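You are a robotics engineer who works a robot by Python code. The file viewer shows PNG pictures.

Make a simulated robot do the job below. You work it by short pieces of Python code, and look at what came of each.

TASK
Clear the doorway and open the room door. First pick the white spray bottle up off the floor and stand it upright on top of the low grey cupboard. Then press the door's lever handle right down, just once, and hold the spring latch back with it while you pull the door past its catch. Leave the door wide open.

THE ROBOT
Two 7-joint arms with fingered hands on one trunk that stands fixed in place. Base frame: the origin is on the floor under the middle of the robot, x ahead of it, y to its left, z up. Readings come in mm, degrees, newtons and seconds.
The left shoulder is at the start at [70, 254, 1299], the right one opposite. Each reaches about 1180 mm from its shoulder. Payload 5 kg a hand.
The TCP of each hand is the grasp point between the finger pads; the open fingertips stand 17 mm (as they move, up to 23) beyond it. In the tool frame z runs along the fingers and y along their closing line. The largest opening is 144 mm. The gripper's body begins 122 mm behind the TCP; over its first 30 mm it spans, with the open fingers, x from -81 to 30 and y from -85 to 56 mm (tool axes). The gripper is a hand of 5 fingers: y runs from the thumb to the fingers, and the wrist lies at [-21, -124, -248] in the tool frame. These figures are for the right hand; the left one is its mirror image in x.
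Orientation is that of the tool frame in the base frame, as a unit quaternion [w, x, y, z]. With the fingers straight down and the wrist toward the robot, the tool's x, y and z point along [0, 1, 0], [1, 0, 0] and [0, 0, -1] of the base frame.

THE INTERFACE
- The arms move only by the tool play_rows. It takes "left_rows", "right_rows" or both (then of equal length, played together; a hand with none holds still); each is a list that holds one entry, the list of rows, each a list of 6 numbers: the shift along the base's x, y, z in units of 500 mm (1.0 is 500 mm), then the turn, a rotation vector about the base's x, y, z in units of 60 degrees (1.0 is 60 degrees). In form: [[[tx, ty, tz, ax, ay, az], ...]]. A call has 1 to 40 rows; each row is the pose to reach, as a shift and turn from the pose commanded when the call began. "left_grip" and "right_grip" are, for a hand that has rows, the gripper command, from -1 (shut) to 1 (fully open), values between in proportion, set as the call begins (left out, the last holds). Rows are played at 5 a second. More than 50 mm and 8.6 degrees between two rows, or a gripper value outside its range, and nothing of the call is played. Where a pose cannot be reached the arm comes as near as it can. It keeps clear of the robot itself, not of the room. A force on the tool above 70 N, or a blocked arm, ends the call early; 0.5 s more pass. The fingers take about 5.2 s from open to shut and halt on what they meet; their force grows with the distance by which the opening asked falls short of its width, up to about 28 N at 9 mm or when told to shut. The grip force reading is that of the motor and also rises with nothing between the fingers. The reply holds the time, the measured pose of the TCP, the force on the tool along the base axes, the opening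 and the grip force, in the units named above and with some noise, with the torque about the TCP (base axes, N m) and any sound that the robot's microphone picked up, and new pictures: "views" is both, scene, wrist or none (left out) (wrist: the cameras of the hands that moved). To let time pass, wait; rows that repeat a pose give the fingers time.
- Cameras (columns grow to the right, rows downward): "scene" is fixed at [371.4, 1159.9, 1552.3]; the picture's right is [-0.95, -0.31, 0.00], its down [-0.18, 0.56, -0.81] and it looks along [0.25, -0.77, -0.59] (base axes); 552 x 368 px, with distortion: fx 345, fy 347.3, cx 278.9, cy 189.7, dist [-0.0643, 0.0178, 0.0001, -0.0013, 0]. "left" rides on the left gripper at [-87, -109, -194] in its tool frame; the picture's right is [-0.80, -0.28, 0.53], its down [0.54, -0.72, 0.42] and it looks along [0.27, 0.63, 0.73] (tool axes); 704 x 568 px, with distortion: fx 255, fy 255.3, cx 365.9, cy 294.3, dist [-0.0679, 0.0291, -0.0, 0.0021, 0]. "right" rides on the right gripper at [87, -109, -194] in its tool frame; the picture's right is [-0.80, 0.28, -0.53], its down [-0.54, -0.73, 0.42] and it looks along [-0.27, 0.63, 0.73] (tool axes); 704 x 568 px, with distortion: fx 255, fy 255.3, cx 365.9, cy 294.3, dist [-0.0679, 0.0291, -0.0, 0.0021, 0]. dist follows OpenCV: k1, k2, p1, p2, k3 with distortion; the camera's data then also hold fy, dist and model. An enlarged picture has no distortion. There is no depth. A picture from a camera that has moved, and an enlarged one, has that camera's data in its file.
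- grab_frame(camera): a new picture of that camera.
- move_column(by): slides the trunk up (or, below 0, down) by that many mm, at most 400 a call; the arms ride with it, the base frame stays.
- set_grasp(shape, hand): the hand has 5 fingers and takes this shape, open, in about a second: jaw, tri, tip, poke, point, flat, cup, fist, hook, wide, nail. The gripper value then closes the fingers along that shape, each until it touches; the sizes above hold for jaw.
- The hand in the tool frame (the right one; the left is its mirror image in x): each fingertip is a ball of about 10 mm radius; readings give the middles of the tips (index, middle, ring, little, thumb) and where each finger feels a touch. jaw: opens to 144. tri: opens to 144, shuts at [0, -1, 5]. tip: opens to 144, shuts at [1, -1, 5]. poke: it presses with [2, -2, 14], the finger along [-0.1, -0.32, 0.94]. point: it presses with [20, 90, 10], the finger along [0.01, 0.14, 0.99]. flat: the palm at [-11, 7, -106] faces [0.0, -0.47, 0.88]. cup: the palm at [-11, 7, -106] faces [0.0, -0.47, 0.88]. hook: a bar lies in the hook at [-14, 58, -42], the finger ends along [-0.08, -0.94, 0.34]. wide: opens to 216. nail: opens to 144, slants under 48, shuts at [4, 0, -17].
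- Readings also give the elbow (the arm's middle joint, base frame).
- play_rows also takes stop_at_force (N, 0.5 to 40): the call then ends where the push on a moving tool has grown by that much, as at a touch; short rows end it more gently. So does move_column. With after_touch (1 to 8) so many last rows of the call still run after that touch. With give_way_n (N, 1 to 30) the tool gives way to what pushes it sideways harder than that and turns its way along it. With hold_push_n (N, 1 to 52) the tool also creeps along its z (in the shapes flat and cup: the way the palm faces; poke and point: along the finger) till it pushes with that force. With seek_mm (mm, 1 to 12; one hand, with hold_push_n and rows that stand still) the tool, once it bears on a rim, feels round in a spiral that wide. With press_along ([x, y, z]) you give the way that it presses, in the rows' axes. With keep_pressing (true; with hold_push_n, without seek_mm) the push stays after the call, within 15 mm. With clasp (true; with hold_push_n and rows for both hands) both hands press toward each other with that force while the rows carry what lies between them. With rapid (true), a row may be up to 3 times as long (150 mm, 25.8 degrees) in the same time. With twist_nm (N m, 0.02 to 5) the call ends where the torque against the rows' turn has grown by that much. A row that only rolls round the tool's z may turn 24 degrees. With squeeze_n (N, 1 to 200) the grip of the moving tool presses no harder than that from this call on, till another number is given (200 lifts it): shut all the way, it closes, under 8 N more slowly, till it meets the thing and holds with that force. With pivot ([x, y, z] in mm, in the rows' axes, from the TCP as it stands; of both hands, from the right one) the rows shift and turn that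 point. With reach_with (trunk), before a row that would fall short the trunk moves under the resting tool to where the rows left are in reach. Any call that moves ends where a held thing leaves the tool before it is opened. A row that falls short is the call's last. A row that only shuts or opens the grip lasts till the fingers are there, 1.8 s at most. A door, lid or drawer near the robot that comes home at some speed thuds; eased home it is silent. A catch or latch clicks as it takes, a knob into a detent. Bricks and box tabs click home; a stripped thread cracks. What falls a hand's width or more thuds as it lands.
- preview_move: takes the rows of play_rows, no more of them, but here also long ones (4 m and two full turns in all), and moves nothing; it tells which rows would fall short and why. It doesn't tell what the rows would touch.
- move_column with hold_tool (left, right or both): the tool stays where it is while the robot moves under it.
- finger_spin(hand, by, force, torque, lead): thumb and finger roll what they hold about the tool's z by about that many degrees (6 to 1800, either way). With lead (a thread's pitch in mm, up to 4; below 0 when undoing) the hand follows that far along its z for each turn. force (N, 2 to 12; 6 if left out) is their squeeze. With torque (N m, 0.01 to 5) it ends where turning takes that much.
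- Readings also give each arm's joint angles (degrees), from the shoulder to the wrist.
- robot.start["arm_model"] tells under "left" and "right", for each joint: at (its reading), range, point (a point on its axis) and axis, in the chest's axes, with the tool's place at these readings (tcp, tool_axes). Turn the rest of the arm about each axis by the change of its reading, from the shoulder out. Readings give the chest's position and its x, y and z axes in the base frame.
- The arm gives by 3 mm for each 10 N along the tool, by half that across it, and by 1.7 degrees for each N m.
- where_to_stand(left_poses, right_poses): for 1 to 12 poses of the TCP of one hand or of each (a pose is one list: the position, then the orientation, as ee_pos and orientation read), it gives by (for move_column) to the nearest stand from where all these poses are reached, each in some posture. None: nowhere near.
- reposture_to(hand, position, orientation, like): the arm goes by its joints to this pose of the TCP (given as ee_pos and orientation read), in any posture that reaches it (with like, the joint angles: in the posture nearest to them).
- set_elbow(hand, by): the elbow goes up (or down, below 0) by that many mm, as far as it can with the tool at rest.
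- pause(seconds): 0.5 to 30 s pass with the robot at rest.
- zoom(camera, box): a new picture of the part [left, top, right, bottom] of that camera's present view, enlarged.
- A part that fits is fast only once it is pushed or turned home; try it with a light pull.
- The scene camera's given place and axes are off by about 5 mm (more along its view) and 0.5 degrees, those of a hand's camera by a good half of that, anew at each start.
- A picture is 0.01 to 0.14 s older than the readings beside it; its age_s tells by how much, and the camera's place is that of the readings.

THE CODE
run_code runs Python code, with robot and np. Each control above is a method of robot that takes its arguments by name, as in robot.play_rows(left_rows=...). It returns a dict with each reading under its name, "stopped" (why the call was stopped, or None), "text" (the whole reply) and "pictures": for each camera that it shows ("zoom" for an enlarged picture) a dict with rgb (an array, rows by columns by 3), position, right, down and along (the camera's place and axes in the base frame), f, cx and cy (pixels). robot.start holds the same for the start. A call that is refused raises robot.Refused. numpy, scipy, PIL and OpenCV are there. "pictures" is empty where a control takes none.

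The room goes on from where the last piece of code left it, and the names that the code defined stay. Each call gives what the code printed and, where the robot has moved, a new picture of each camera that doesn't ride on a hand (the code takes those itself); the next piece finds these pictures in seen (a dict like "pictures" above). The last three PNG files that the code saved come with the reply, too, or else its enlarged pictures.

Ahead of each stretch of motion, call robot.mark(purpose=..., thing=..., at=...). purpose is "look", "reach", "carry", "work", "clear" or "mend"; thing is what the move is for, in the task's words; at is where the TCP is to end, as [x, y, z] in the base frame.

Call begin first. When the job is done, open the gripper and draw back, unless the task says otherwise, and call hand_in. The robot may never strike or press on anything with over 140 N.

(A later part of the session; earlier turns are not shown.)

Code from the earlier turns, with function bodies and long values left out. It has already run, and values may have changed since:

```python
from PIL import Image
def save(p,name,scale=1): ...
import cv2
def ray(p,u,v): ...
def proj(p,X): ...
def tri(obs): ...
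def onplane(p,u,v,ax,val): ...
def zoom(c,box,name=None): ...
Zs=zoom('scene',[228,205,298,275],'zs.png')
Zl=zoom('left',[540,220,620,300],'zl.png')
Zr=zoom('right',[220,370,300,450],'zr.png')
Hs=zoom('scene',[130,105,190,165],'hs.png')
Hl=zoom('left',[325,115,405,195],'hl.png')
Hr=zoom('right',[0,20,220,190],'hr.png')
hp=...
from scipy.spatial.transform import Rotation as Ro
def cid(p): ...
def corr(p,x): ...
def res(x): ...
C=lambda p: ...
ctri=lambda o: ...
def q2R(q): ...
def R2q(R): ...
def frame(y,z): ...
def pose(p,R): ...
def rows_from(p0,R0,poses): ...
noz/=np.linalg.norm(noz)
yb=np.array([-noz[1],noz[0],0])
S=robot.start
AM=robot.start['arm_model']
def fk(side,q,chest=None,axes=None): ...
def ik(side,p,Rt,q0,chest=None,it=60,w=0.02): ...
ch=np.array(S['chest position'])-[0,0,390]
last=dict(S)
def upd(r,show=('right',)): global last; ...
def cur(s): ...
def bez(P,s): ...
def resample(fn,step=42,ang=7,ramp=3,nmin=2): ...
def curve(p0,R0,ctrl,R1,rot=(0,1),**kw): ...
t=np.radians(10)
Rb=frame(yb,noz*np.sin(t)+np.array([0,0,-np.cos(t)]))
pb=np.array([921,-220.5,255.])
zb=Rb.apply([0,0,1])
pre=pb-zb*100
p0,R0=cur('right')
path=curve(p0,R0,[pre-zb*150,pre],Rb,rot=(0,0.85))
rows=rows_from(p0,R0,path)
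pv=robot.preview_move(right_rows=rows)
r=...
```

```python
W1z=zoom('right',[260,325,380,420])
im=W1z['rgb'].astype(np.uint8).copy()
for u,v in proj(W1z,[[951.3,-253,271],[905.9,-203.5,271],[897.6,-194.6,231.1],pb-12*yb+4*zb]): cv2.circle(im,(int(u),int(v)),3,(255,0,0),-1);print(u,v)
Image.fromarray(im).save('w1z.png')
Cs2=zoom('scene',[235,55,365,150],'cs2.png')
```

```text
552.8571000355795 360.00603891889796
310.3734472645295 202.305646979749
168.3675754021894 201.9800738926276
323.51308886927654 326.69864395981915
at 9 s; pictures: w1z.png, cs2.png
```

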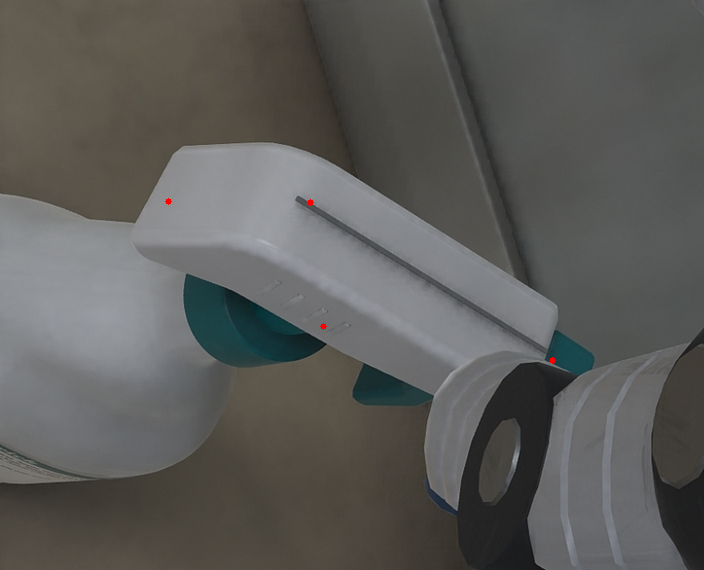

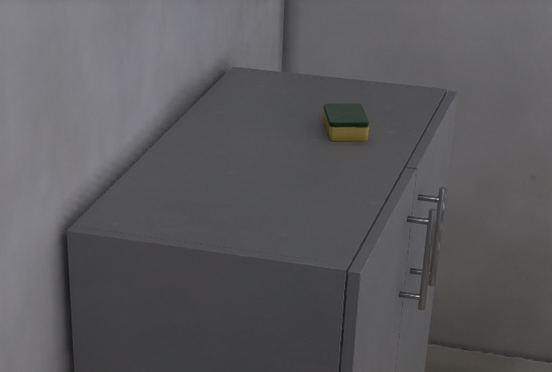

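```python
a=onplane(W1z,298,198,2,271.5);b=onplane(W1z,545,349,2,271.5);print(a,b,(a-pb)@yb,(b-pb)@yb)
print(tri([(W1z,298,198),(C(Zs),284,101),(C(Zl),361,197),(C(Zr),331,258)]))
off=np.clip(((a-pb)@yb+(b-pb)@yb)/2*0.6,-3,3)
pg=pb+off*yb+[0,0,2]
p0,R0=cur('right')
path=curve(p0,R0,[pg],Rb,step=25)
robot.mark(purpose='reach',thing='white spray bottle',at=pg.tolist())
r=upd(robot.play_rows(right_rows=rows_from(p0,R0,path),right_grip=-0.3))
r=upd(robot.play_rows(right_rows=[[[0]*6]],right_grip=-1,views='wrist'))
save(r['pictures']['right'],'w2.png',1.5)
z=zoom('scene',[228,190,298,275],'zs.png')
```

```text
[ 903.3 -201.9  271.5] [ 949.8 -250.1  271.5] -0.4721066230769492 1.217263875836241
(array([ 905.6, -203. ,  270.5]), [1.9, 0.6, 0.8, 0.7])
t 11.0 stopped None
right {'ee_pos': [919.7, -221.2, 255.6], 'orientation': [0.078, 0.398, 0.914, -0.034], 'ft_force': [0.3, 0.8, -0.5], 'ft_torque': [0.01, 0.0, 0.01], 'opening': 50.9, 'finger_force': 0.0, 'shape': 'jaw', 'fingertips': [[7.5, 34.9, 4.9], [-14.5, 35.1, 6.1], [-39.1, 35.9, 0.3], [-60.7, 39.1, -16.3], [0.2, -36.7, 3.5]], 'joint angles': [42.3, 17.9, -36.8, 50.9, 49.6, -45.7, -37.9], 'elbow': [394.2, -376.1, 592.7], "joints allow a turn about the tool's z of": [120.0, -30.0]}
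{'trunk travel left (down, up)': [-6.0, 934.0], 'chest position': [5.2, 0.6, 908.7]}
t 13.1 stopped None
right {'ee_pos': [919.6, -221.5, 255.1], 'orientation': [0.079, 0.398, 0.913, -0.034], 'ft_force': [0.3, -0.7, 0.8], 'mean force': [0.43, -0.03, 0.26], 'ft_torque': [0.01, 0.01, 0.04], 'opening': 19.3, 'finger_force': 28.1, 'shape': 'jaw', 'fingertips': [[8.2, 21.1, 7.0], [-15.8, 19.0, 4.8], [-38.7, 16.2, -0.3], [-61.4, 18.1, -16.1], [1.9, -18.8, 4.0]], 'touch': [[8.5, 13.4, 6.4], [-14.7, 11.1, 5.2], [-37.2, 9.8, 0.0], None, [0.3, -11.3, 3.9]], 'joint angles': [42.2, 17.9, -36.8, 50.9, 49.6, -45.6, -38.0], 'elbow': [392.0, -378.6, 593.8], "joints allow a turn about the tool's z of": [120.0, -30.0]}
{'trunk travel left (down, up)': [-6.0, 934.0], 'chest position': [5.2, 0.6, 908.7]}
at 13 s; pictures: scene, w2.png, zs.png
```

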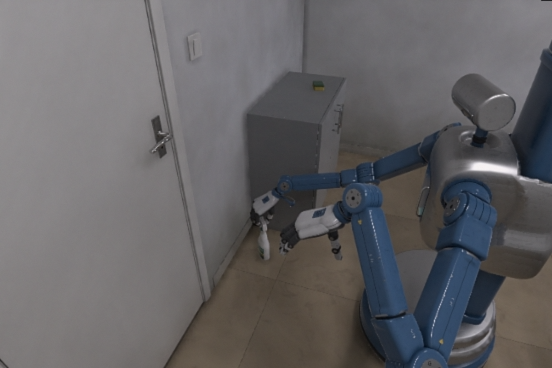

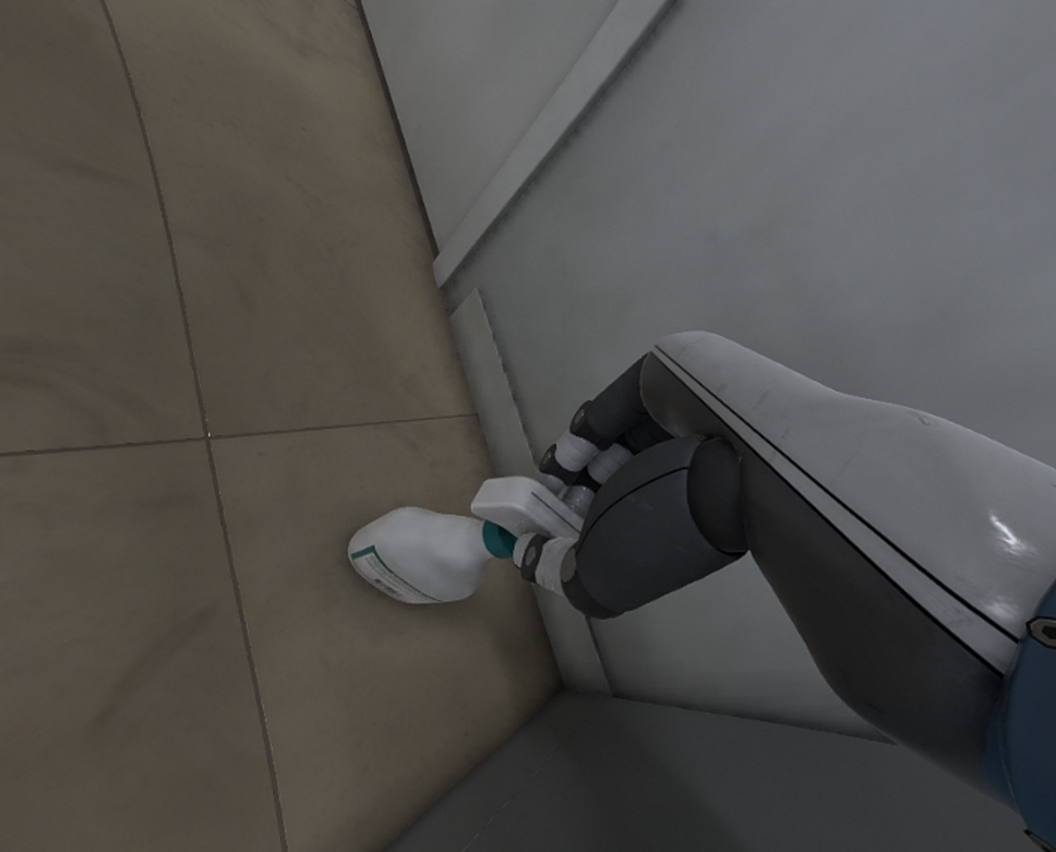

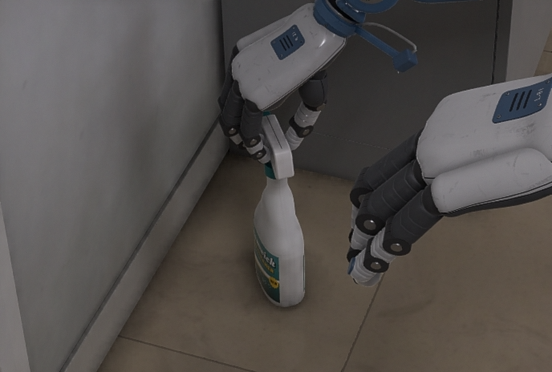

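```python
pgrasp,Rgrasp=cur('right')
place=np.array([835,-600,800+pgrasp[2]])
robot.mark(purpose='carry',thing='white spray bottle',at=place.tolist())
r=upd(robot.move_column(by=390))
save(robot.grab_frame(camera='right')['pictures']['right'],'w3.png',1.5)
p0,R0=cur('right')
for yaw in (0,-20,-40,-60):
    R1=Ro.from_euler('z',yaw,degrees=True)*Rgrasp
    path=curve(p0,R0,[[905,-221,1000],[880,-200,1180],[835,-600,1170],place+[0,0,20]],R1,rot=(0.1,0.9))
    q=last['right_joint angles'];Q=[]
    for p,R in path: q,e,ea,P=ik('right',p,R,q,last['chest position'],it=20);Q.append(q)
    Q=np.array(Q);print(yaw,len(path),Q.min(0).round(),Q.max(0).round(),robot.preview_move(right_rows=rows_from(p0,R0,path))['text'][:150])
print(np.array([p for p,R in path]).round())
```

```text
t 18.5 stopped None
right {'ee_pos': [919.4, -219.2, 645.8], 'orientation': [0.079, 0.398, 0.913, -0.034], 'ft_force': [0.3, 1.0, -8.8], 'ft_torque': [-0.03, 0.01, -0.03], 'opening': 18.9, 'finger_force': 27.8, 'shape': 'jaw', 'fingertips': [[8.2, 21.3, 5.5], [-14.8, 19.1, 5.2], [-39.1, 15.4, -0.2], [-61.4, 18.1, -16.1], [0.9, -20.9, 4.4]], 'touch': [[8.8, 13.1, 5.5], [-15.5, 11.5, 4.9], [-38.2, 9.0, 0.3], None, [0.1, -12.3, 3.5]], 'joint angles': [42.2, 18.3, -37.6, 51.4, 49.8, -45.5, -37.2], 'elbow': [392.6, -379.1, 983.4]}
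{'trunk travel left (down, up)': [-396.0, 544.0], 'chest position': [8.7, 1.1, 1299.3]}
0 22 [ 43.  18. -38.  52.  47. -85. -45.] [ 61.  55. -28.  85.  79. -46. -19.] every row is in reach
right fingertips at the last pose, as now bent (base frame): [[844.0, -582.0, 1068.0], [859.0, -600.0, 1073.0], [873.0, -619.0, 
-20 22 [ 43.  18. -38.  52.  47. -85. -37.] [ 60.  57. -28.  88.  66. -46.  -9.] every row is in reach
right fingertips at the last pose, as now bent (base frame): [[850.0, -587.0, 1068.0], [858.0, -609.0, 1073.0], [864.0, -631.0, 
-40 22 [ 43.  18. -38.  52.  47. -88. -37.] [ 60.  56. -30.  90.  52. -46.   7.] every row is in reach
right fingertips at the last pose, as now bent (base frame): [[855.0, -593.0, 1068.0], [855.0, -616.0, 1073.0], [853.0, -639.0, 
-60 22 [ 43.  18. -38.  52.  38. -95. -37.] [ 61.  54. -33.  91.  50. -46.  25.] every row is in reach
right fingertips at the last pose, as now bent (base frame): [[856.0, -600.0, 1068.0], [848.0, -622.0, 1073.0], [839.0, -643.0, 
[[ 919. -219.  655.]
 [ 918. -219.  678.]
 [ 916. -219.  715.]
 [ 914. -220.  755.]
 [ 912. -221.  795.]
 [ 909. -223.  836.]
 [ 906. -226.  876.]
 [ 903. -232.  916.]
 [ 898. -240.  955.]
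 [ 894. -253.  993.]
 [ 888. -271. 1029.]
 [ 882. -295. 1061.]
 [ 876. -325. 1088.]
 [ 870. -359. 1108.]
 [ 863. -396. 1122.]
 [ 857. -435. 1130.]
 [ 851. -475. 1133.]
 [ 846. -515. 1130.]
 [ 841. -554. 1120.]
 [ 837. -585. 1103.]
 [ 835. -599. 1084.]
 [ 835. -600. 1075.]]
at 19 s; pictures: scene, w3.png
```

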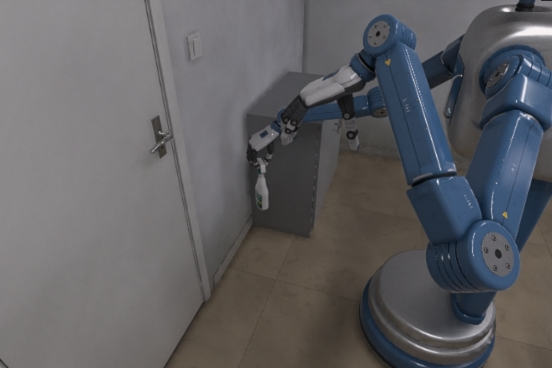

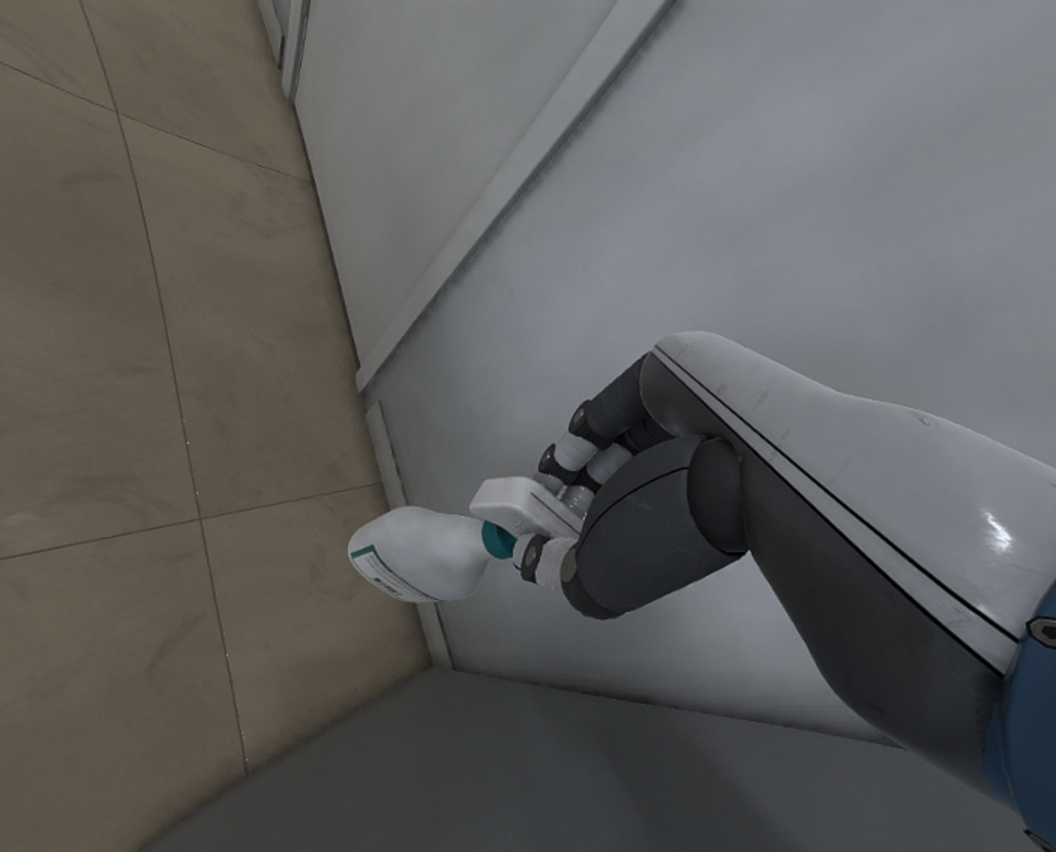

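```python
R1=Ro.from_euler('z',-20,degrees=True)*Rgrasp
path=curve(p0,R0,[[905,-221,1000],[880,-200,1180],[835,-600,1170],place+[0,0,15]],R1,rot=(0.1,0.9),step=38,ramp=4)
r=upd(robot.play_rows(right_rows=rows_from(p0,R0,path)))
if r['stopped'] is None:
    r=upd(robot.play_rows(right_rows=[[[0,0,-2.5*(i+1)/500,0,0,0] for i in range(10)]],stop_at_force=6,views='wrist'))
    save(r['pictures']['right'],'w4.png',1.5)
    z=zoom('scene',[235,20,365,150],'zs.png')
```

```text
t 24.7 stopped None
right {'ee_pos': [833.6, -602.4, 1071.1], 'orientation': [0.073, 0.553, 0.828, -0.048], 'ft_force': [-0.4, -0.3, -8.7], 'ft_torque': [-0.02, 0.01, 0.03], 'opening': 18.6, 'finger_force': 27.7, 'shape': 'jaw', 'fingertips': [[8.7, 18.6, 4.9], [-16.1, 17.9, 4.8], [-38.2, 16.5, 0.5], [-61.4, 18.1, -16.1], [0.9, -20.9, 4.4]], 'touch': [[9.0, 12.7, 6.5], [-14.5, 11.0, 3.8], [-38.2, 9.4, 0.8], None, [0.3, -11.6, 4.7]], 'joint angles': [49.2, 52.2, -17.6, 79.8, 59.8, -80.7, -22.6], 'elbow': [317.0, -618.5, 1131.5], "joints allow a turn about the tool's z of": [110.0, -80.0]}
{'trunk travel left (down, up)': [-396.0, 544.0], 'chest position': [7.2, -2.1, 1297.2]}
t 27.0 stopped stopped in row 9 (right hand): the force on the tool changed by as much as was asked; the commanded pose now lies on the row's line, as far along as the tool got
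right {'ee_pos': [834.6, -601.0, 1056.2], 'orientation': [0.073, 0.553, 0.828, -0.049], 'ft_force': [-0.4, 0.2, -6.1], 'ft_torque': [-0.03, -0.01, -0.01], 'opening': 18.4, 'finger_force': 28.5, 'shape': 'jaw', 'fingertips': [[8.7, 18.6, 4.9], [-16.1, 17.9, 4.8], [-38.4, 16.2, -0.3], [-61.4, 18.1, -16.1], [0.9, -20.9, 4.4]], 'touch': [[9.0, 11.8, 4.9], [-15.4, 10.9, 5.3], [-39.5, 9.2, -0.3], None, [-0.4, -11.3, 4.2]], 'joint angles': [48.0, 52.1, -17.5, 79.6, 59.6, -79.5, -22.8], 'elbow': [311.7, -615.8, 1125.8], "joints allow a turn about the tool's z of": [110.0, -80.0]}
{'trunk travel left (down, up)': [-396.0, 544.0], 'chest position': [7.0, -2.0, 1297.1], 'stopped in row 9 (right hand)': "the force on the tool changed by as much as was asked; the commanded pose now lies on the row's line, as far along as the tool got"}
at 27 s; pictures: scene, w4.png, zs.png
```

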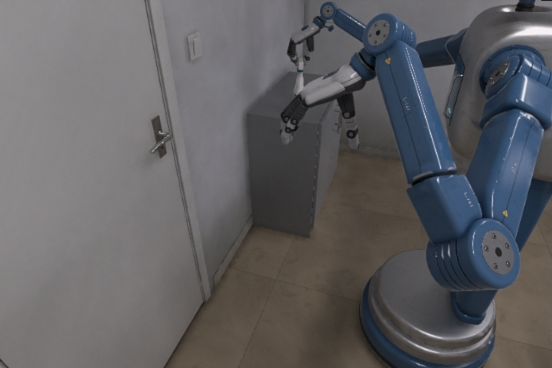

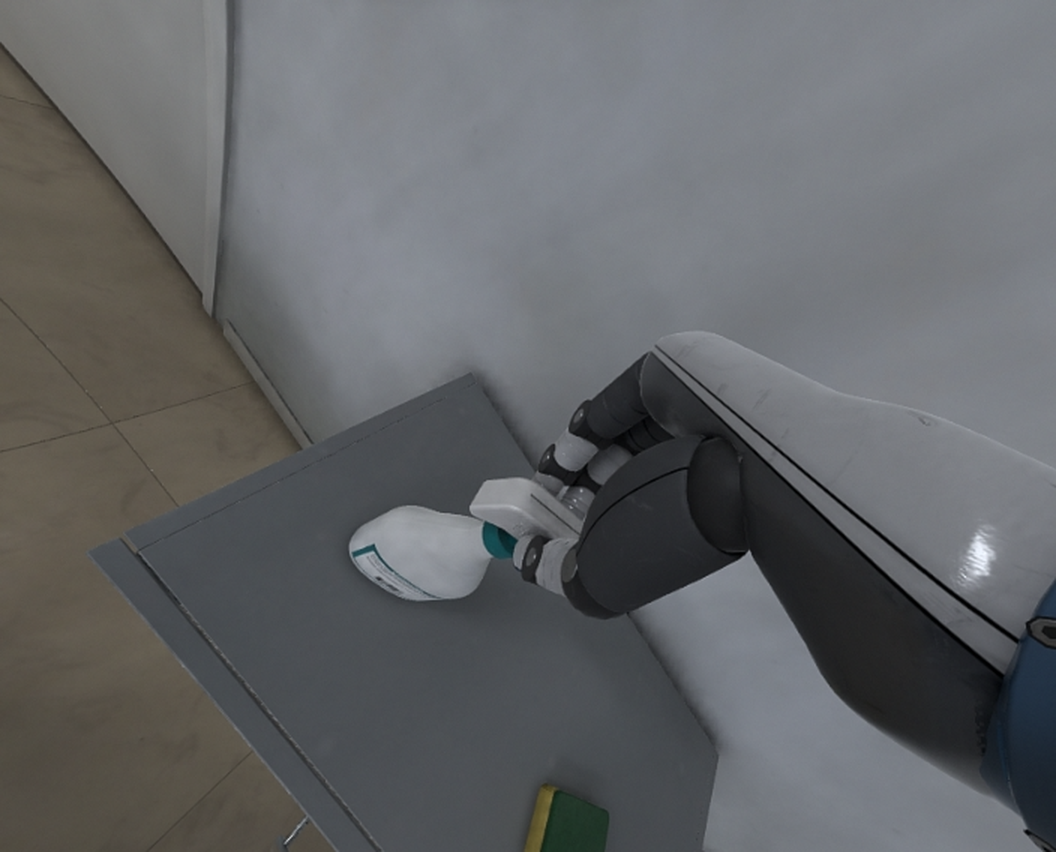

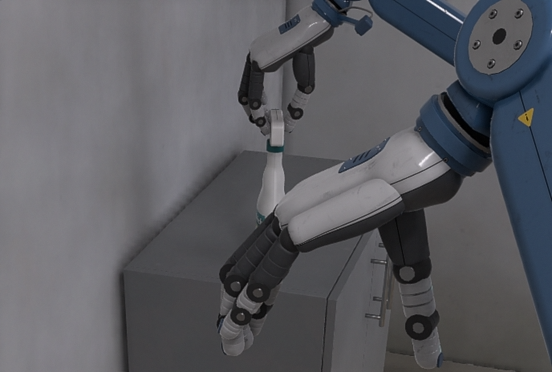

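```python
r=upd(robot.play_rows(right_rows=[[[0,0,-2/500,0,0,0]]]))
rest=np.array([680,-330,1190.])
robot.mark(purpose='clear',thing='white spray bottle',at=rest.tolist())
r=upd(robot.play_rows(right_rows=[[[0]*6]],right_grip=-0.1))
p0,R0=cur('right')
Rrest=frame([np.cos(np.radians(30)),np.sin(np.radians(30)),0],[0.1,0.06,-1])
path=curve(p0,R0,[p0+[0,10,130],p0+[-30,60,140],rest],Rrest,rot=(0.3,1))
rows=rows_from(p0,R0,path)
pv=robot.preview_move(right_rows=rows);print(pv['text'][:200])
if 'every row is in reach' in pv['text'] and last['right_opening']>50:
    r=upd(robot.play_rows(right_rows=rows,right_grip=1,views='wrist'))
    save(r['pictures']['right'],'w5.png',1.5)
    z=zoom('scene',[235,20,365,150],'zs.png')
```

```text
t 27.4 stopped None
right {'ee_pos': [834.9, -599.8, 1055.3], 'orientation': [0.074, 0.553, 0.828, -0.048], 'ft_force': [0.2, 0.1, -2.7], 'ft_torque': [-0.05, 0.03, -0.02], 'opening': 18.4, 'finger_force': 27.9, 'shape': 'jaw', 'fingertips': [[8.7, 18.6, 4.9], [-16.1, 17.9, 4.8], [-38.4, 16.2, -0.3], [-61.4, 18.1, -16.1], [-0.4, -20.0, 4.5]], 'touch': [[9.1, 12.1, 5.6], [-15.0, 10.8, 4.9], [-38.5, 9.3, -0.2], None, [0.1, -11.7, 3.6]], 'joint angles': [47.8, 52.1, -17.5, 79.8, 59.5, -79.4, -22.7], 'elbow': [309.9, -614.3, 1125.3], "joints allow a turn about the tool's z of": [110.0, -80.0]}
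{'trunk travel left (down, up)': [-396.0, 544.0], 'chest position': [6.5, -1.0, 1299.1]}
t 31.2 stopped None
right {'ee_pos': [834.5, -600.9, 1056.3], 'orientation': [0.073, 0.553, 0.828, -0.048], 'ft_force': [0.7, -0.2, -0.3], 'mean force': [0.23, -0.21, -0.85], 'ft_torque': [0.01, 0.02, 0.01], 'opening': 64.2, 'finger_force': 0.0, 'shape': 'jaw', 'fingertips': [[8.5, 43.4, 4.9], [-15.4, 42.2, 6.2], [-38.8, 43.2, 0.5], [-60.4, 45.7, -18.2], [0.0, -43.3, 4.9]], 'joint angles': [47.9, 52.0, -17.5, 79.6, 59.6, -79.4, -22.8], 'elbow': [309.9, -614.3, 1125.3], "joints allow a turn about the tool's z of": [110.0, -80.0]}
{'trunk travel left (down, up)': [-396.0, 544.0], 'chest position': [6.0, -0.8, 1299.0]}
every row is in reach
right fingertips at the last pose, as now bent (base frame): [[713.0, -301.0, 1187.0], [725.0, -323.0, 1186.0], [737.0, -343.0, 1192.0], [748.0, -361.0, 1210.0], [644.0, -352.0, 
t 34.5 stopped None
right {'ee_pos': [680.8, -329.4, 1185.5], 'orientation': [0.028, 0.5, 0.864, 0.051], 'ft_force': [0.0, -0.5, -0.2], 'ft_torque': [-0.03, -0.02, 0.04], 'opening': 142.1, 'finger_force': 0.2, 'shape': 'jaw', 'fingertips': [[8.7, 82.0, 3.5], [-16.5, 82.7, 6.0], [-39.6, 81.4, 1.1], [-60.7, 79.6, -26.7], [-0.2, -82.2, 3.2]], 'joint angles': [45.6, 49.9, -11.7, 117.5, 70.0, -93.8, 9.3], 'elbow': [309.9, -605.6, 1105.8], "joints allow a turn about the tool's z of": [150.0, -180.0]}
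{'trunk travel left (down, up)': [-396.0, 544.0], 'chest position': [4.2, 1.3, 1297.5]}
at 35 s; pictures: scene, w5.png, zs.png
```

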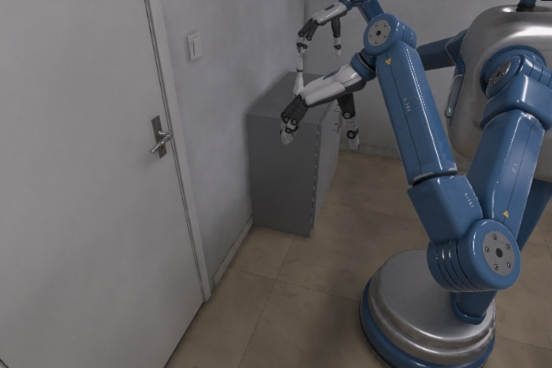

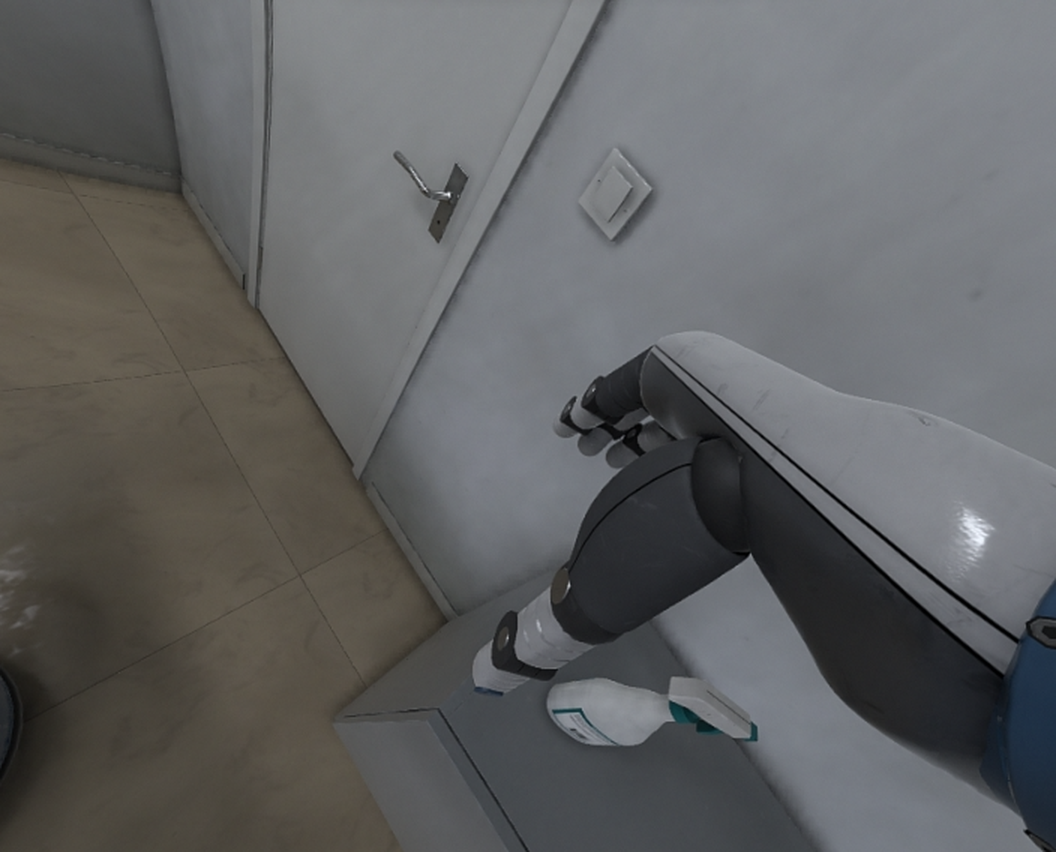

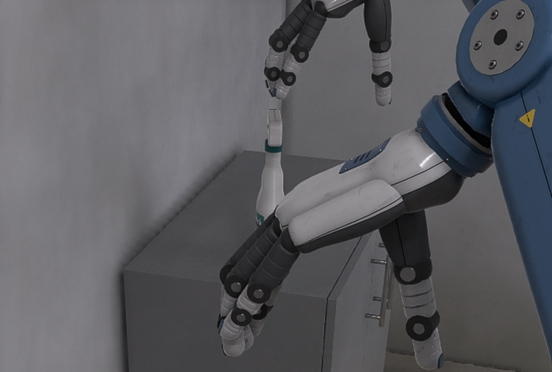

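```python
robot.mark(purpose='reach',thing="door's lever handle",at=[1062,325,950])
r=upd(robot.set_grasp(shape='hook',hand='left'),('left',))
Ks=zoom('scene',[260,65,370,160],'ks.png')
Kl=zoom('left',[230,190,450,380],'kl.png')
Kr=zoom('right',[140,0,220,220],'kr.png')
```

```text
t 36.1 stopped None
left {'ee_pos': [510.8, 392.8, 1156.8], 'orientation': [-0.001, 0.707, 0.707, 0.0], 'ft_force': [-0.5, 0.2, 0.3], 'ft_torque': [0.0, -0.03, 0.01], 'opening': 39.9, 'finger_force': 0.0, 'shape': 'hook', 'fingertips': [[-11.2, 49.4, -21.4], [13.8, 53.3, -14.5], [41.3, 50.6, -18.6], [68.3, 33.6, -41.5], [-69.6, 69.1, -59.9]], 'joint angles': [22.6, 64.3, 9.0, 141.2, 68.7, -105.0, 43.2], 'elbow': [177.9, 677.4, 1130.3]}
{'trunk travel left (down, up)': [-396.0, 544.0], 'chest position': [4.2, 1.2, 1297.5]}
at 36 s; pictures: scene, ks.png, kl.png, kr.png
```

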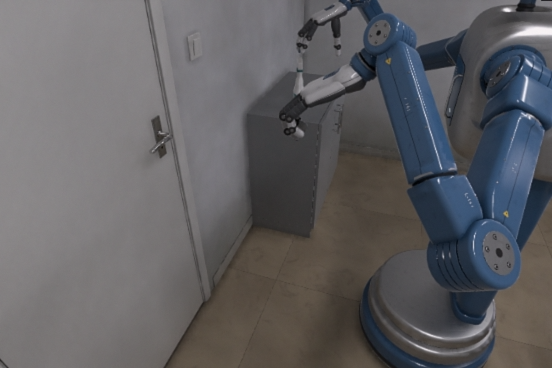

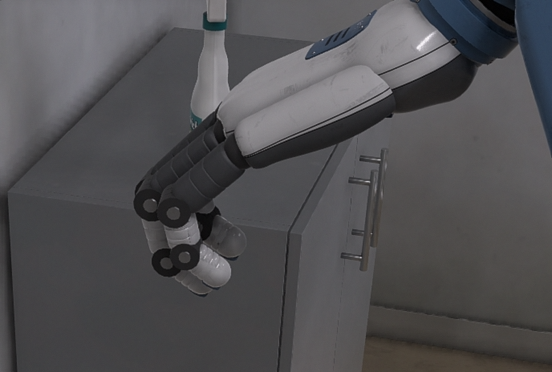

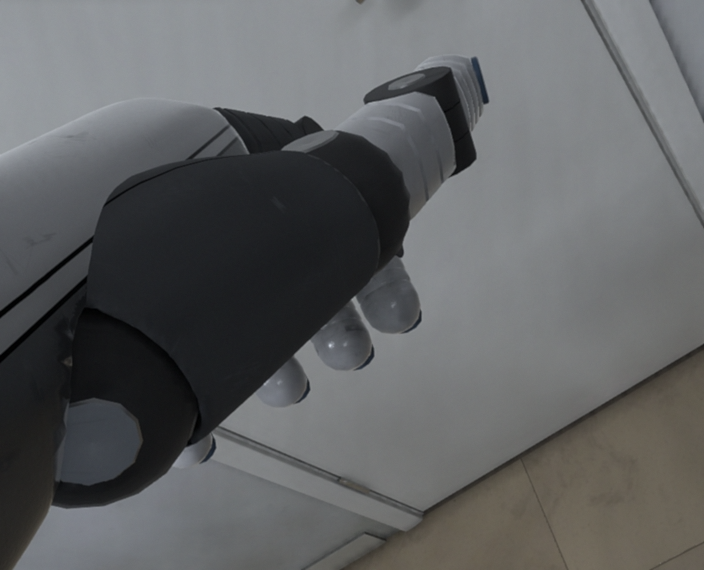

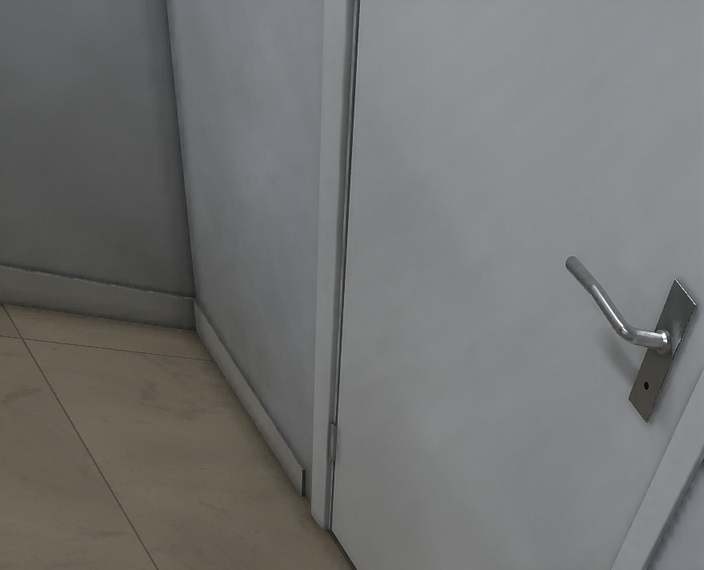

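```python
print('hinge',tri([(Kr,332,441),(C(Kl),360,488)]))
print('door corner',tri([(Kr,331,531),(C(Kl),423,512)]))
print('key',tri([(Kr,647,386)]+[(C(p),u,v) for p,u,v in hp['keyhole']]))
print('tip',tri([(Kr,572,262)]+[(C(p),u,v) for p,u,v in hp['tip']]))
p0,R0=cur('left')
tool=lambda X:R0.inv().apply(X-p0).round(1)
for n,u,v,x in [('ringPIP',149,205,50),('ringDIP',165,262,50),('ringtip',200,281,41),('litPIP',174,213,75),('litDIP',185,256,76),('littip',215,270,68),('litMCP',235,150,60),('thumb',232,244,-70)]:
    print(n,tool(onplane(C(Ks),u,v,1,p0[1]+x)))
# lever centre line & radius
for u,v in [(104,152),(160,191),(215,227),(280,272),(340,316),(380,340),(410,342),(470,322)]: print(onplane(C(Hr),u,v,2,1019))
a=onplane(C(Hl),170,501,0,1053);b=onplane(C(Hl),196,532,0,1053);print(a,b)
o,d1=ray(C(Hs),208,285);o,d2=ray(C(Hs),235,302);print(np.linalg.norm(d1-d2)*np.linalg.norm(o-[1053,388,1018]))
for u,v in [(377,262)]: print('rose',onplane(C(Hl),u,v,0,1102), onplane(C(Hr),482,318,0,1102))
```

```text
hinge (array([1090.6,  969. ,  259.3]), [7.7, 7.7])
door corner (array([1110.8,  985.9,   -2.5]), [1.4, 1.4])
key (array([1103.2,  271.5,  964.8]), [1.6, 0.8, 0.2, 0.9])
tip (array([1054. ,  387.5, 1017.3]), [1.6, 0.7, 1.1, 0.9])
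ringPIP [ 50.1  90.7 -65. ]
ringDIP [ 50.   80.  -29.1]
ringtip [ 41.   59.8 -15.2]
litPIP [ 75.1  67.6 -73.7]
litDIP [ 76.1  59.9 -48.2]
littip [ 68.1  43.4 -38.1]
litMCP [  60.2   37.  -110. ]
thumb [-70.   67.8  10.4]
[1052.2  386.2 1019. ]
[1051.9  365.3 1019. ]
[1052.7  345.2 1019. ]
[1052.6  319.5 1019. ]
[1051.2  293.8 1019. ]
[1052.9  278.4 1019. ]
[1062.3  273.4 1019. ]
[1095.6  273.4 1019. ]
[1053.   387.2 1025.3] [1053.   387.2 1008.7]
15.231525268784731
rose [1102.   272.6 1019.5] [1102.   272.8 1019.7]
at 36 s; pictures: none, as the robot has not moved
```

```python
H=np.array([1101,987,0.]);PV=np.array([1052.5,272.5,1019.3]);TIP=np.array([1052.8,387.5,1018.])
phi=np.radians(20)
bar=np.array([51,4.2,-7.]);bar/=np.linalg.norm(bar)
fw=np.array([0,np.sin(phi),np.cos(phi)]);fw-=bar*(fw@bar);fw/=np.linalg.norm(fw)
Rh=Ro.from_matrix(np.stack([fw,bar,np.cross(fw,bar)],0))
ph=TIP-Rh.apply([49,69.2,-56.2]);print(ph,Rh.as_matrix())
def door(p,R,th):
    D=Ro.from_euler('z',-th,degrees=True);return H+D.apply(p-H),D*R
def lever(p,R,a):
    L=Ro.from_euler('x',-a,degrees=True);return PV+L.apply(p-PV),L*R
def seg(a,b,r,n=6): return [np.r_[np.array(a)+(np.array(b)-np.array(a))*t,r] for t in np.linspace(0,1,n)]
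FING={'index':[(-10,50,-96),(-11,89,-65),(-11,78,-31),(-11.2,49.4,-21.4)],'middle':[(12,53,-93),(13,95,-60),(13.5,82,-25),(13.8,53.3,-14.5)],
'ring':[(33,50,-95),(38,90,-64),(40,80,-29),(41.3,50.6,-18.6)],'little':[(53,37,-105),(62,68,-74),(66,60,-48),(68.3,33.6,-41.5)],'thumb':[(-25,-30,-120),(-55,15,-88),(-69.6,69.1,-59.9)]}
HS=[];HN=[]
for k,v in FING.items():
    for a,b in zip(v[:-1],v[1:]): s=seg(a,b,10,8);HS+=s;HN+=[k]*len(s)
for x in (-5,20,50): s=seg((x,35,-105),(21+(x-21)*0.8,-45,-155),22);HS+=s;HN+=['palm']*6
HS+=seg((21,-60,-165),(21,-124,-248),48,4);HN+=['wrist']*4
HS+=[np.r_[-87,-109,-194,30]];HN+=['cam'];HS=np.array(HS)
LEV=np.array(seg((1104,272.5,1019),(1064,272.5,1019),8,12)+seg((1064,272.5,1019),(1056,276,1019),8,4)+seg((1056,276,1019),(1052.5,284,1019),8,4)+seg((1052.5,284,1019),TIP-[0,6,0],8,40))
LEV2=LEV.copy();LEV2[:,0]=1108.5+1148.5-LEV[:,0]
def clear(Xs,th):
    X=H+Ro.from_euler('z',th,degrees=True).apply(Xs[:,:3]-H)
    d=np.abs(X[:,:2]-[1128.5,598])-[20,389];dd=np.linalg.norm(np.maximum(d,0),axis=1)+np.minimum(d.max(1),0)-Xs[:,3]
    L=np.vstack([LEV,LEV2]);dl=(np.linalg.norm(X[:,None]-L[None,:,:3],axis=2)-8).min(1)-Xs[:,3]
    return dd,dl
def hand(p,R): return np.c_[p+R.apply(HS[:,:3]),HS[:,3]]
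def rep(p,R,th):
    dd,dl=clear(hand(p,R),th);return 'door %.0f %s lever %.0f %s'%(dd.min(),HN[dd.argmin()],dl.min(),HN[dl.argmin()])
for o in [(0,0,0),(2,0,8),(5,0,25),(5,0,40),(0,0,55),(-25,0,60)]: print(o,rep(ph+o,Rh,0))
dd,dl=clear(hand(ph,Rh),0);print({k:round(min(d for d,n in zip(dl,HN) if n==k),1) for k in set(HN)})
CK=np.array([14,66,-50.])
def Raz(az,ph_=20): 
    f=np.radians(ph_);return Ro.from_euler('z',az,degrees=True)*frame([np.sin(f),0,np.cos(f)],[np.cos(f),0,-np.sin(f)])
def at(c,az,th,f=20):
    R=Raz(az,f);return door(np.array(c,float)-R.apply(CK),R,th)
for T1 in (40,48):
    key=[(ph+[-250,0,90],Rh,0),(ph+[0,0,55],Rh,0),(ph,Rh,0),(*lever(ph,Rh,25),0),(*lever(ph,Rh,50),0),(*door(*lever(ph,Rh,50),7),7),(*door(ph,Rh,20),20),(*door(ph,Rh,32),32),(*door(ph,Rh,T1),T1),(*door(ph+[0,0,55],Rh,T1),T1),
    (*at((980,320,1075),0,T1),T1),(*at((990,150,1000),35,T1),T1),(*at((1120,110,930),70,T1),T1),(*at((1240,160,880),105,T1),T1),(*at((1215,280,870),112,T1),T1)]
    key+=[(*at((1200,280,870),112+(t-T1)*1.2,t),t) for t in (55,65,78,90)]
    q=last['left_joint angles']
    for p,R,th in key:
        q,e,ea,P=ik('left',p,R,q,last['chest position'])
        arm=np.array(seg(P[1],P[3],70)+seg(P[3],P[5],60,10));dd,dl=clear(arm,th)
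        print(th,p.round(),q.round(),round(e),P[3].round(),rep(p,R,th),'arm %.0f %.0f'%(dd.min(),dl.min()))
    print(robot.preview_move(left_rows=rows_from(*cur('left'),[(p,R) for p,R,t in key]))['text'])
```

```text
[1075.923  325.872  940.441] [[ 0.099  0.352  0.931]
 [ 0.987  0.081 -0.136]
 [-0.123  0.933 -0.339]]
(0, 0, 0) door 16 middle lever 0 index
(2, 0, 8) door 14 middle lever 3 little
(5, 0, 25) door 11 middle lever 5 little
(5, 0, 40) door 11 middle lever 4 little
(0, 0, 55) door 16 middle lever 7 little
(-25, 0, 60) door 41 middle lever 13 ring
{'ring': np.float64(0.3), 'middle': np.float64(5.8), 'cam': np.float64(192.4), 'index': np.float64(0.1), 'thumb': np.float64(6.0), 'wrist': np.float64(113.6), 'palm': np.float64(30.4), 'little': np.float64(4.2)}
0 [ 826.  326. 1030.] [  5.  18.   0. 108.  -1.  -6.  28.] 0 [143. 401. 859.] door 266 middle lever 212 middle arm 495 432
0 [1076.  326.  995.] [37. 14. -8. 59. -2. 12. 26.] 0 [370. 358. 955.] door 16 middle lever 7 little arm 245 188
0 [1076.  326.  940.] [37. 12. -7. 51. -2. 20. 24.] 0 [373. 346. 954.] door 16 middle lever 0 index arm 245 206
0 [1076.  288.  925.] [37.  5. -0. 48.  7. 22. 30.] 0 [376. 290. 947.] door 16 middle lever -14 index arm 245 220
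0 [1076.  246.  928.] [37. -3.  6. 48. 18. 20. 35.] 0 [376. 233. 945.] door 16 middle lever 0 thumb arm 245 224
7 [986. 255. 928.] [23.  4. -1. 70. 20. 11. 42.] 0 [282. 283. 882.] door 16 middle lever 0 thumb arm 245 224
20 [851. 374. 940.] [ 13.  42. -18.  84.  10.  25.  43.] 0 [183. 556. 958.] door 16 middle lever 0 index arm 245 206
32 [729. 440. 940.] [  2.  57. -17.  86.  13.  43.  51.] 0 [ 108.  639. 1034.] door 16 middle lever 0 index arm 245 206
40 [657. 497. 940.] [ -5.  64. -16.  82.  14.  58.  56.] 0 [  83.  671. 1085.] door 16 middle lever 0 index arm 245 206
40 [657. 497. 995.] [ -9.  69. -12.  88.  18.  55.  57.] 0 [  75.  688. 1123.] door 16 middle lever 7 little arm 245 188
40 [589. 527. 996.] [-37.  70.  11.  95.  24.  56.  43.] 0 [   3.  695. 1155.] door 89 middle lever 36 middle arm 320 261
40 [501. 401. 921.] [-43.  24.  14. 125.  21.  23.   6.] 0 [-199.  449.  965.] door 94 middle lever 92 ring arm 323 336
40 [580. 303. 851.] [-25. -21.   7. 114.  20.  27. -38.] 0 [-87.  89. 886.] door 57 ring lever 137 ring arm 283 377
40 [699. 280. 801.] [  5. -19.  -3.  75.  52.  75. -77.] 0 [144. 102. 860.] door 57 ring lever 143 middle arm 270 380
40 [755. 391. 791.] [ 16. -11.   1.  64.  60.  79. -76.] 0 [231. 167. 866.] door 7 little lever 101 middle arm 164 295
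55 [598. 520. 791.] [ -3.  -3.   4.  88.  68.  73. -79.] 0 [ 80. 229. 829.] door 2 little lever 100 middle arm 183 291
65 [521. 619. 791.] [-10.   2.  10.  95.  74.  70. -78.] 0 [ 18. 279. 832.] door 6 ring lever 100 middle arm 201 291
78 [448. 765. 791.] [-15.  10.  21.  94.  82.  64. -73.] 0 [-19. 346. 846.] door 9 ring lever 100 middle arm 223 292
90 [411. 910. 791.] [-13.  18.  29.  83.  85.  58. -66.] 0 [ -5. 417. 864.] door 13 middle lever 100 middle arm 239 291
every row is in reach
left fingertips at the last pose, as now bent (base frame): [[421.0, 906.0, 844.0], [397.0, 918.0, 847.0], [369.0, 916.0, 845.0], [339.0, 893.0, 836.0], [474.0, 869.0, 877.0]]
0 [ 826.  326. 1030.] [  5.  18.   0. 108.  -1.  -6.  28.] 0 [143. 401. 859.] door 266 middle lever 212 middle arm 495 432
0 [1076.  326.  995.] [37. 14. -8. 59. -2. 12. 26.] 0 [370. 358. 955.] door 16 middle lever 7 little arm 245 188
0 [1076.  326.  940.] [37. 12. -7. 51. -2. 20. 24.] 0 [373. 346. 954.] door 16 middle lever 0 index arm 245 206
0 [1076.  288.  925.] [37.  5. -0. 48.  7. 22. 30.] 0 [376. 290. 947.] door 16 middle lever -14 index arm 245 220
0 [1076.  246.  928.] [37. -3.  6. 48. 18. 20. 35.] 0 [376. 233. 945.] door 16 middle lever 0 thumb arm 245 224
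7 [986. 255. 928.] [23.  4. -1. 70. 20. 11. 42.] 0 [282. 283. 882.] door 16 middle lever 0 thumb arm 245 224
20 [851. 374. 940.] [ 13.  42. -18.  84.  10.  25.  43.] 0 [183. 556. 958.] door 16 middle lever 0 index arm 245 206
32 [729. 440. 940.] [  2.  57. -17.  86.  13.  43.  51.] 0 [ 108.  639. 1034.] door 16 middle lever 0 index arm 245 206
48 [593. 563. 940.] [ -6.  69. -17.  72.  13.  76.  62.] 0 [  80.  685. 1115.] door 16 middle lever 0 index arm 245 206
48 [593. 563. 995.] [-13.  75. -12.  79.  19.  73.  61.] 0 [  72.  703. 1164.] door 16 middle lever 7 little arm 245 188
48 [530. 603. 996.] [-45.  75.  15.  83.  23.  76.  50.] 0 [  13.  707. 1194.] door 89 middle lever 36 middle arm 320 261
48 [425. 490. 921.] [-56.  33.  25. 117.  16.  40.  25.] 0 [-234.  521. 1058.] door 94 middle lever 92 ring arm 323 336
48 [490. 382. 851.] [-37. -11.  13. 121.  11.  25. -12.] 0 [-180.  174.  907.] door 57 ring lever 137 ring arm 283 377
48 [604. 343. 801.] [-12. -18.   2.  95.  48.  58. -70.] 0 [ 12. 110. 854.] door 57 ring lever 143 middle arm 270 380
48 [675. 445. 791.] [  1. -10.   6.  84.  58.  63. -74.] 0 [110. 178. 837.] door 7 little lever 101 middle arm 166 295
55 [602. 517. 791.] [ -7.  -4.   6.  93.  65.  62. -75.] 0 [ 43. 227. 830.] door -4 little lever 100 middle arm 168 291
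65 [524. 616. 791.] [-15.   3.  12.  98.  72.  60. -73.] 0 [-18. 281. 837.] door 3 little lever 100 middle arm 187 291
78 [452. 761. 791.] [-19.  11.  22.  96.  79.  55. -66.] 0 [-55. 351. 855.] door 6 ring lever 100 middle arm 210 292
90 [415. 907. 791.] [-18.  19.  30.  85.  82.  50. -58.] 0 [-40. 424. 874.] door 10 ring lever 100 middle arm 229 292
every row is in reach
left fingertips at the last pose, as now bent (base frame): [[423.0, 901.0, 844.0], [402.0, 917.0, 847.0], [374.0, 919.0, 845.0], [340.0, 902.0, 836.0], [469.0, 856.0, 877.0]]
at 36 s; pictures: scene
```

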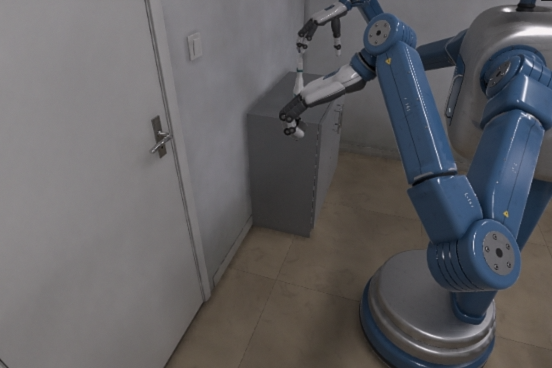

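```python
p0,R0=cur('left')
pre=ph+[0,0,55]
path=curve(p0,R0,[pre+[-200,0,45],pre+[-15,0,25],pre],Rh,rot=(0,0.7),step=44)
print(len(path));print([rep(p,R,0) for p,R in path[-6:]])
rows=rows_from(p0,R0,path);pv=robot.preview_move(left_rows=rows);print(pv['text'][:100])
robot.mark(purpose='reach',thing="door's lever handle",at=ph.tolist())
def looks(X,hs=45,hr=60,hl=None):
    out={}
    for c,h in (('scene',hs),('right',hr),('left',hl)):
        g=robot.grab_frame(camera=c)['pictures'][c]
        if h is None: out[c]=g;save(g,'v_'+c+'.png',1.3);continue
        u,v=proj(g,X)[0];Hh,Ww=g['rgb'].shape[:2]
        u=np.clip(u,h,Ww-h);v=np.clip(v,h*.75,Hh-h*.75)
        out[c]=zoom(c,[int(u-h),int(v-h*.75),int(u+h),int(v+h*.75)],'v_'+c+'.png')
    return out
if 'every row is in reach' in pv['text']:
    r=upd(robot.play_rows(left_rows=rows),('left',))
    V=looks([1050,330,1040],hl=130)
```

```text
18
['door 140 middle lever 106 middle', 'door 115 middle lever 79 ring', 'door 81 middle lever 46 ring', 'door 45 middle lever 23 ring', 'door 23 middle lever 11 little', 'door 16 middle lever 7 little']
every row is in reach
left fingertips at the last pose, as now bent (base frame): [[1071.0, 322.0, 1
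t 40.8 stopped None
left {'ee_pos': [1074.9, 328.3, 997.2], 'orientation': [0.458, 0.583, 0.574, 0.347], 'ft_force': [-0.5, 0.8, -0.1], 'ft_torque': [-0.01, 0.0, 0.0], 'opening': 39.8, 'finger_force': 0.1, 'shape': 'hook', 'fingertips': [[-11.0, 47.1, -23.9], [14.0, 52.1, -14.9], [39.5, 44.8, -22.1], [65.6, 30.5, -43.5], [-69.9, 67.9, -59.1]], 'joint angles': [35.8, 13.4, -6.4, 61.8, -7.6, 11.2, 30.5], 'elbow': [363.8, 359.6, 947.9], "joints allow a turn about the tool's z of": [290.0, -40.0]}
{'trunk travel left (down, up)': [-396.0, 544.0], 'chest position': [7.6, -1.0, 1297.5]}
at 41 s; pictures: scene, v_scene.png, v_right.png, v_left.png
```

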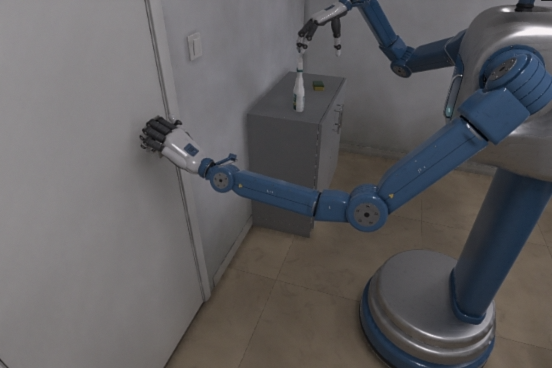

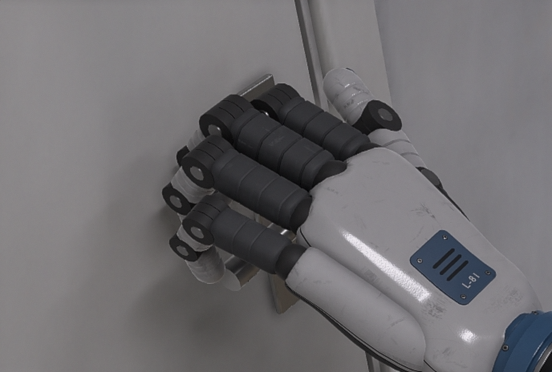

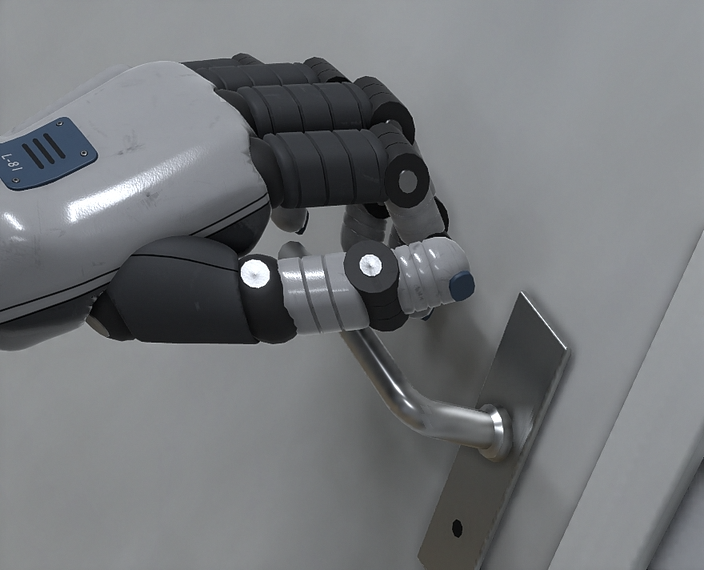

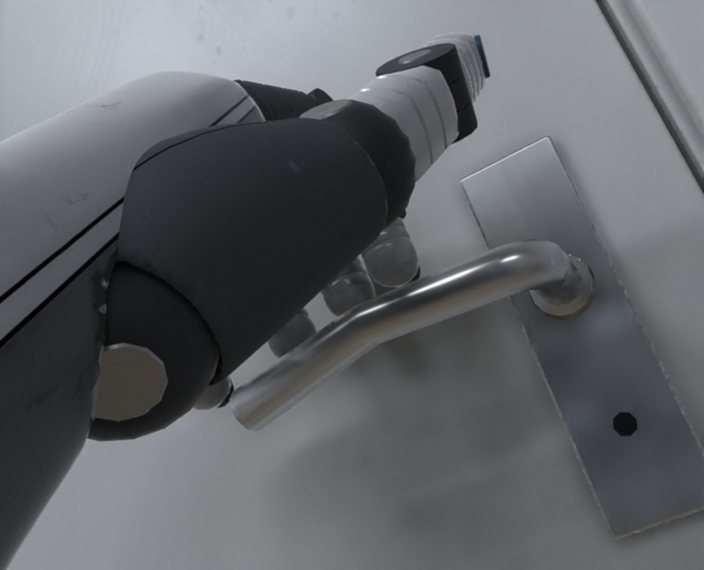

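```python
p0,R0=cur('left')
Vl,Vr,Vs=V['left'],V['right'],C(V['scene'])
print('key',tri([(Vl,625,424),(Vr,457,528)]))
print('tip',tri([(Vl,244,414),(Vr,290,249),(Vs,230,281)]),onplane(Vl,244,414,0,1053))
for u,v in [(300,372),(365,327),(430,299),(500,272)]: print(onplane(Vl,u,v,0,1053))
print('idx tip',proj(Vl,p0+R0.apply(last['left_fingertips'])))
def overlay(P,name,p,R):
    im=P['rgb'].astype(np.uint8).copy()
    for k,v in FING.items():
        for u,w in proj(P,p+R.apply(v)): cv2.circle(im,(int(u),int(w)),3,(255,0,0),-1)
    for u,w in proj(P,LEV[::3,:3]): cv2.circle(im,(int(u),int(w)),1,(0,255,0),-1)
    Image.fromarray(im).save(name)
overlay(Vl,'o1.png',p0,R0);overlay(Vr,'o2.png',p0,R0);overlay(Vs,'o3.png',p0,R0)
print(p0+R0.apply(last['left_fingertips']))
```

```text
key (array([1103.2,  271.9,  966.9]), [1.3, 1.3])
tip (array([1054. ,  387.9, 1017.6]), [1.1, 2.4, 2.3]) [1053.   386.1 1017. ]
[1053.   361.3 1022.1]
[1053.   334.  1026.8]
[1053.   309.8 1026. ]
[1053.   285.5 1024.3]
idx tip [[383.972 260.396]
 [344.059 296.535]
 [284.992 339.307]
 [194.629 388.639]
 [447.259  64.695]]
[[1068.116  324.4   1050.58 ]
 [1080.746  348.264 1049.159]
 [1074.023  373.848 1041.701]
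 [1051.681  401.399 1032.459]
 [1036.785  272.652 1089.068]]
at 41 s; pictures: o1.png, o2.png, o3.png
```

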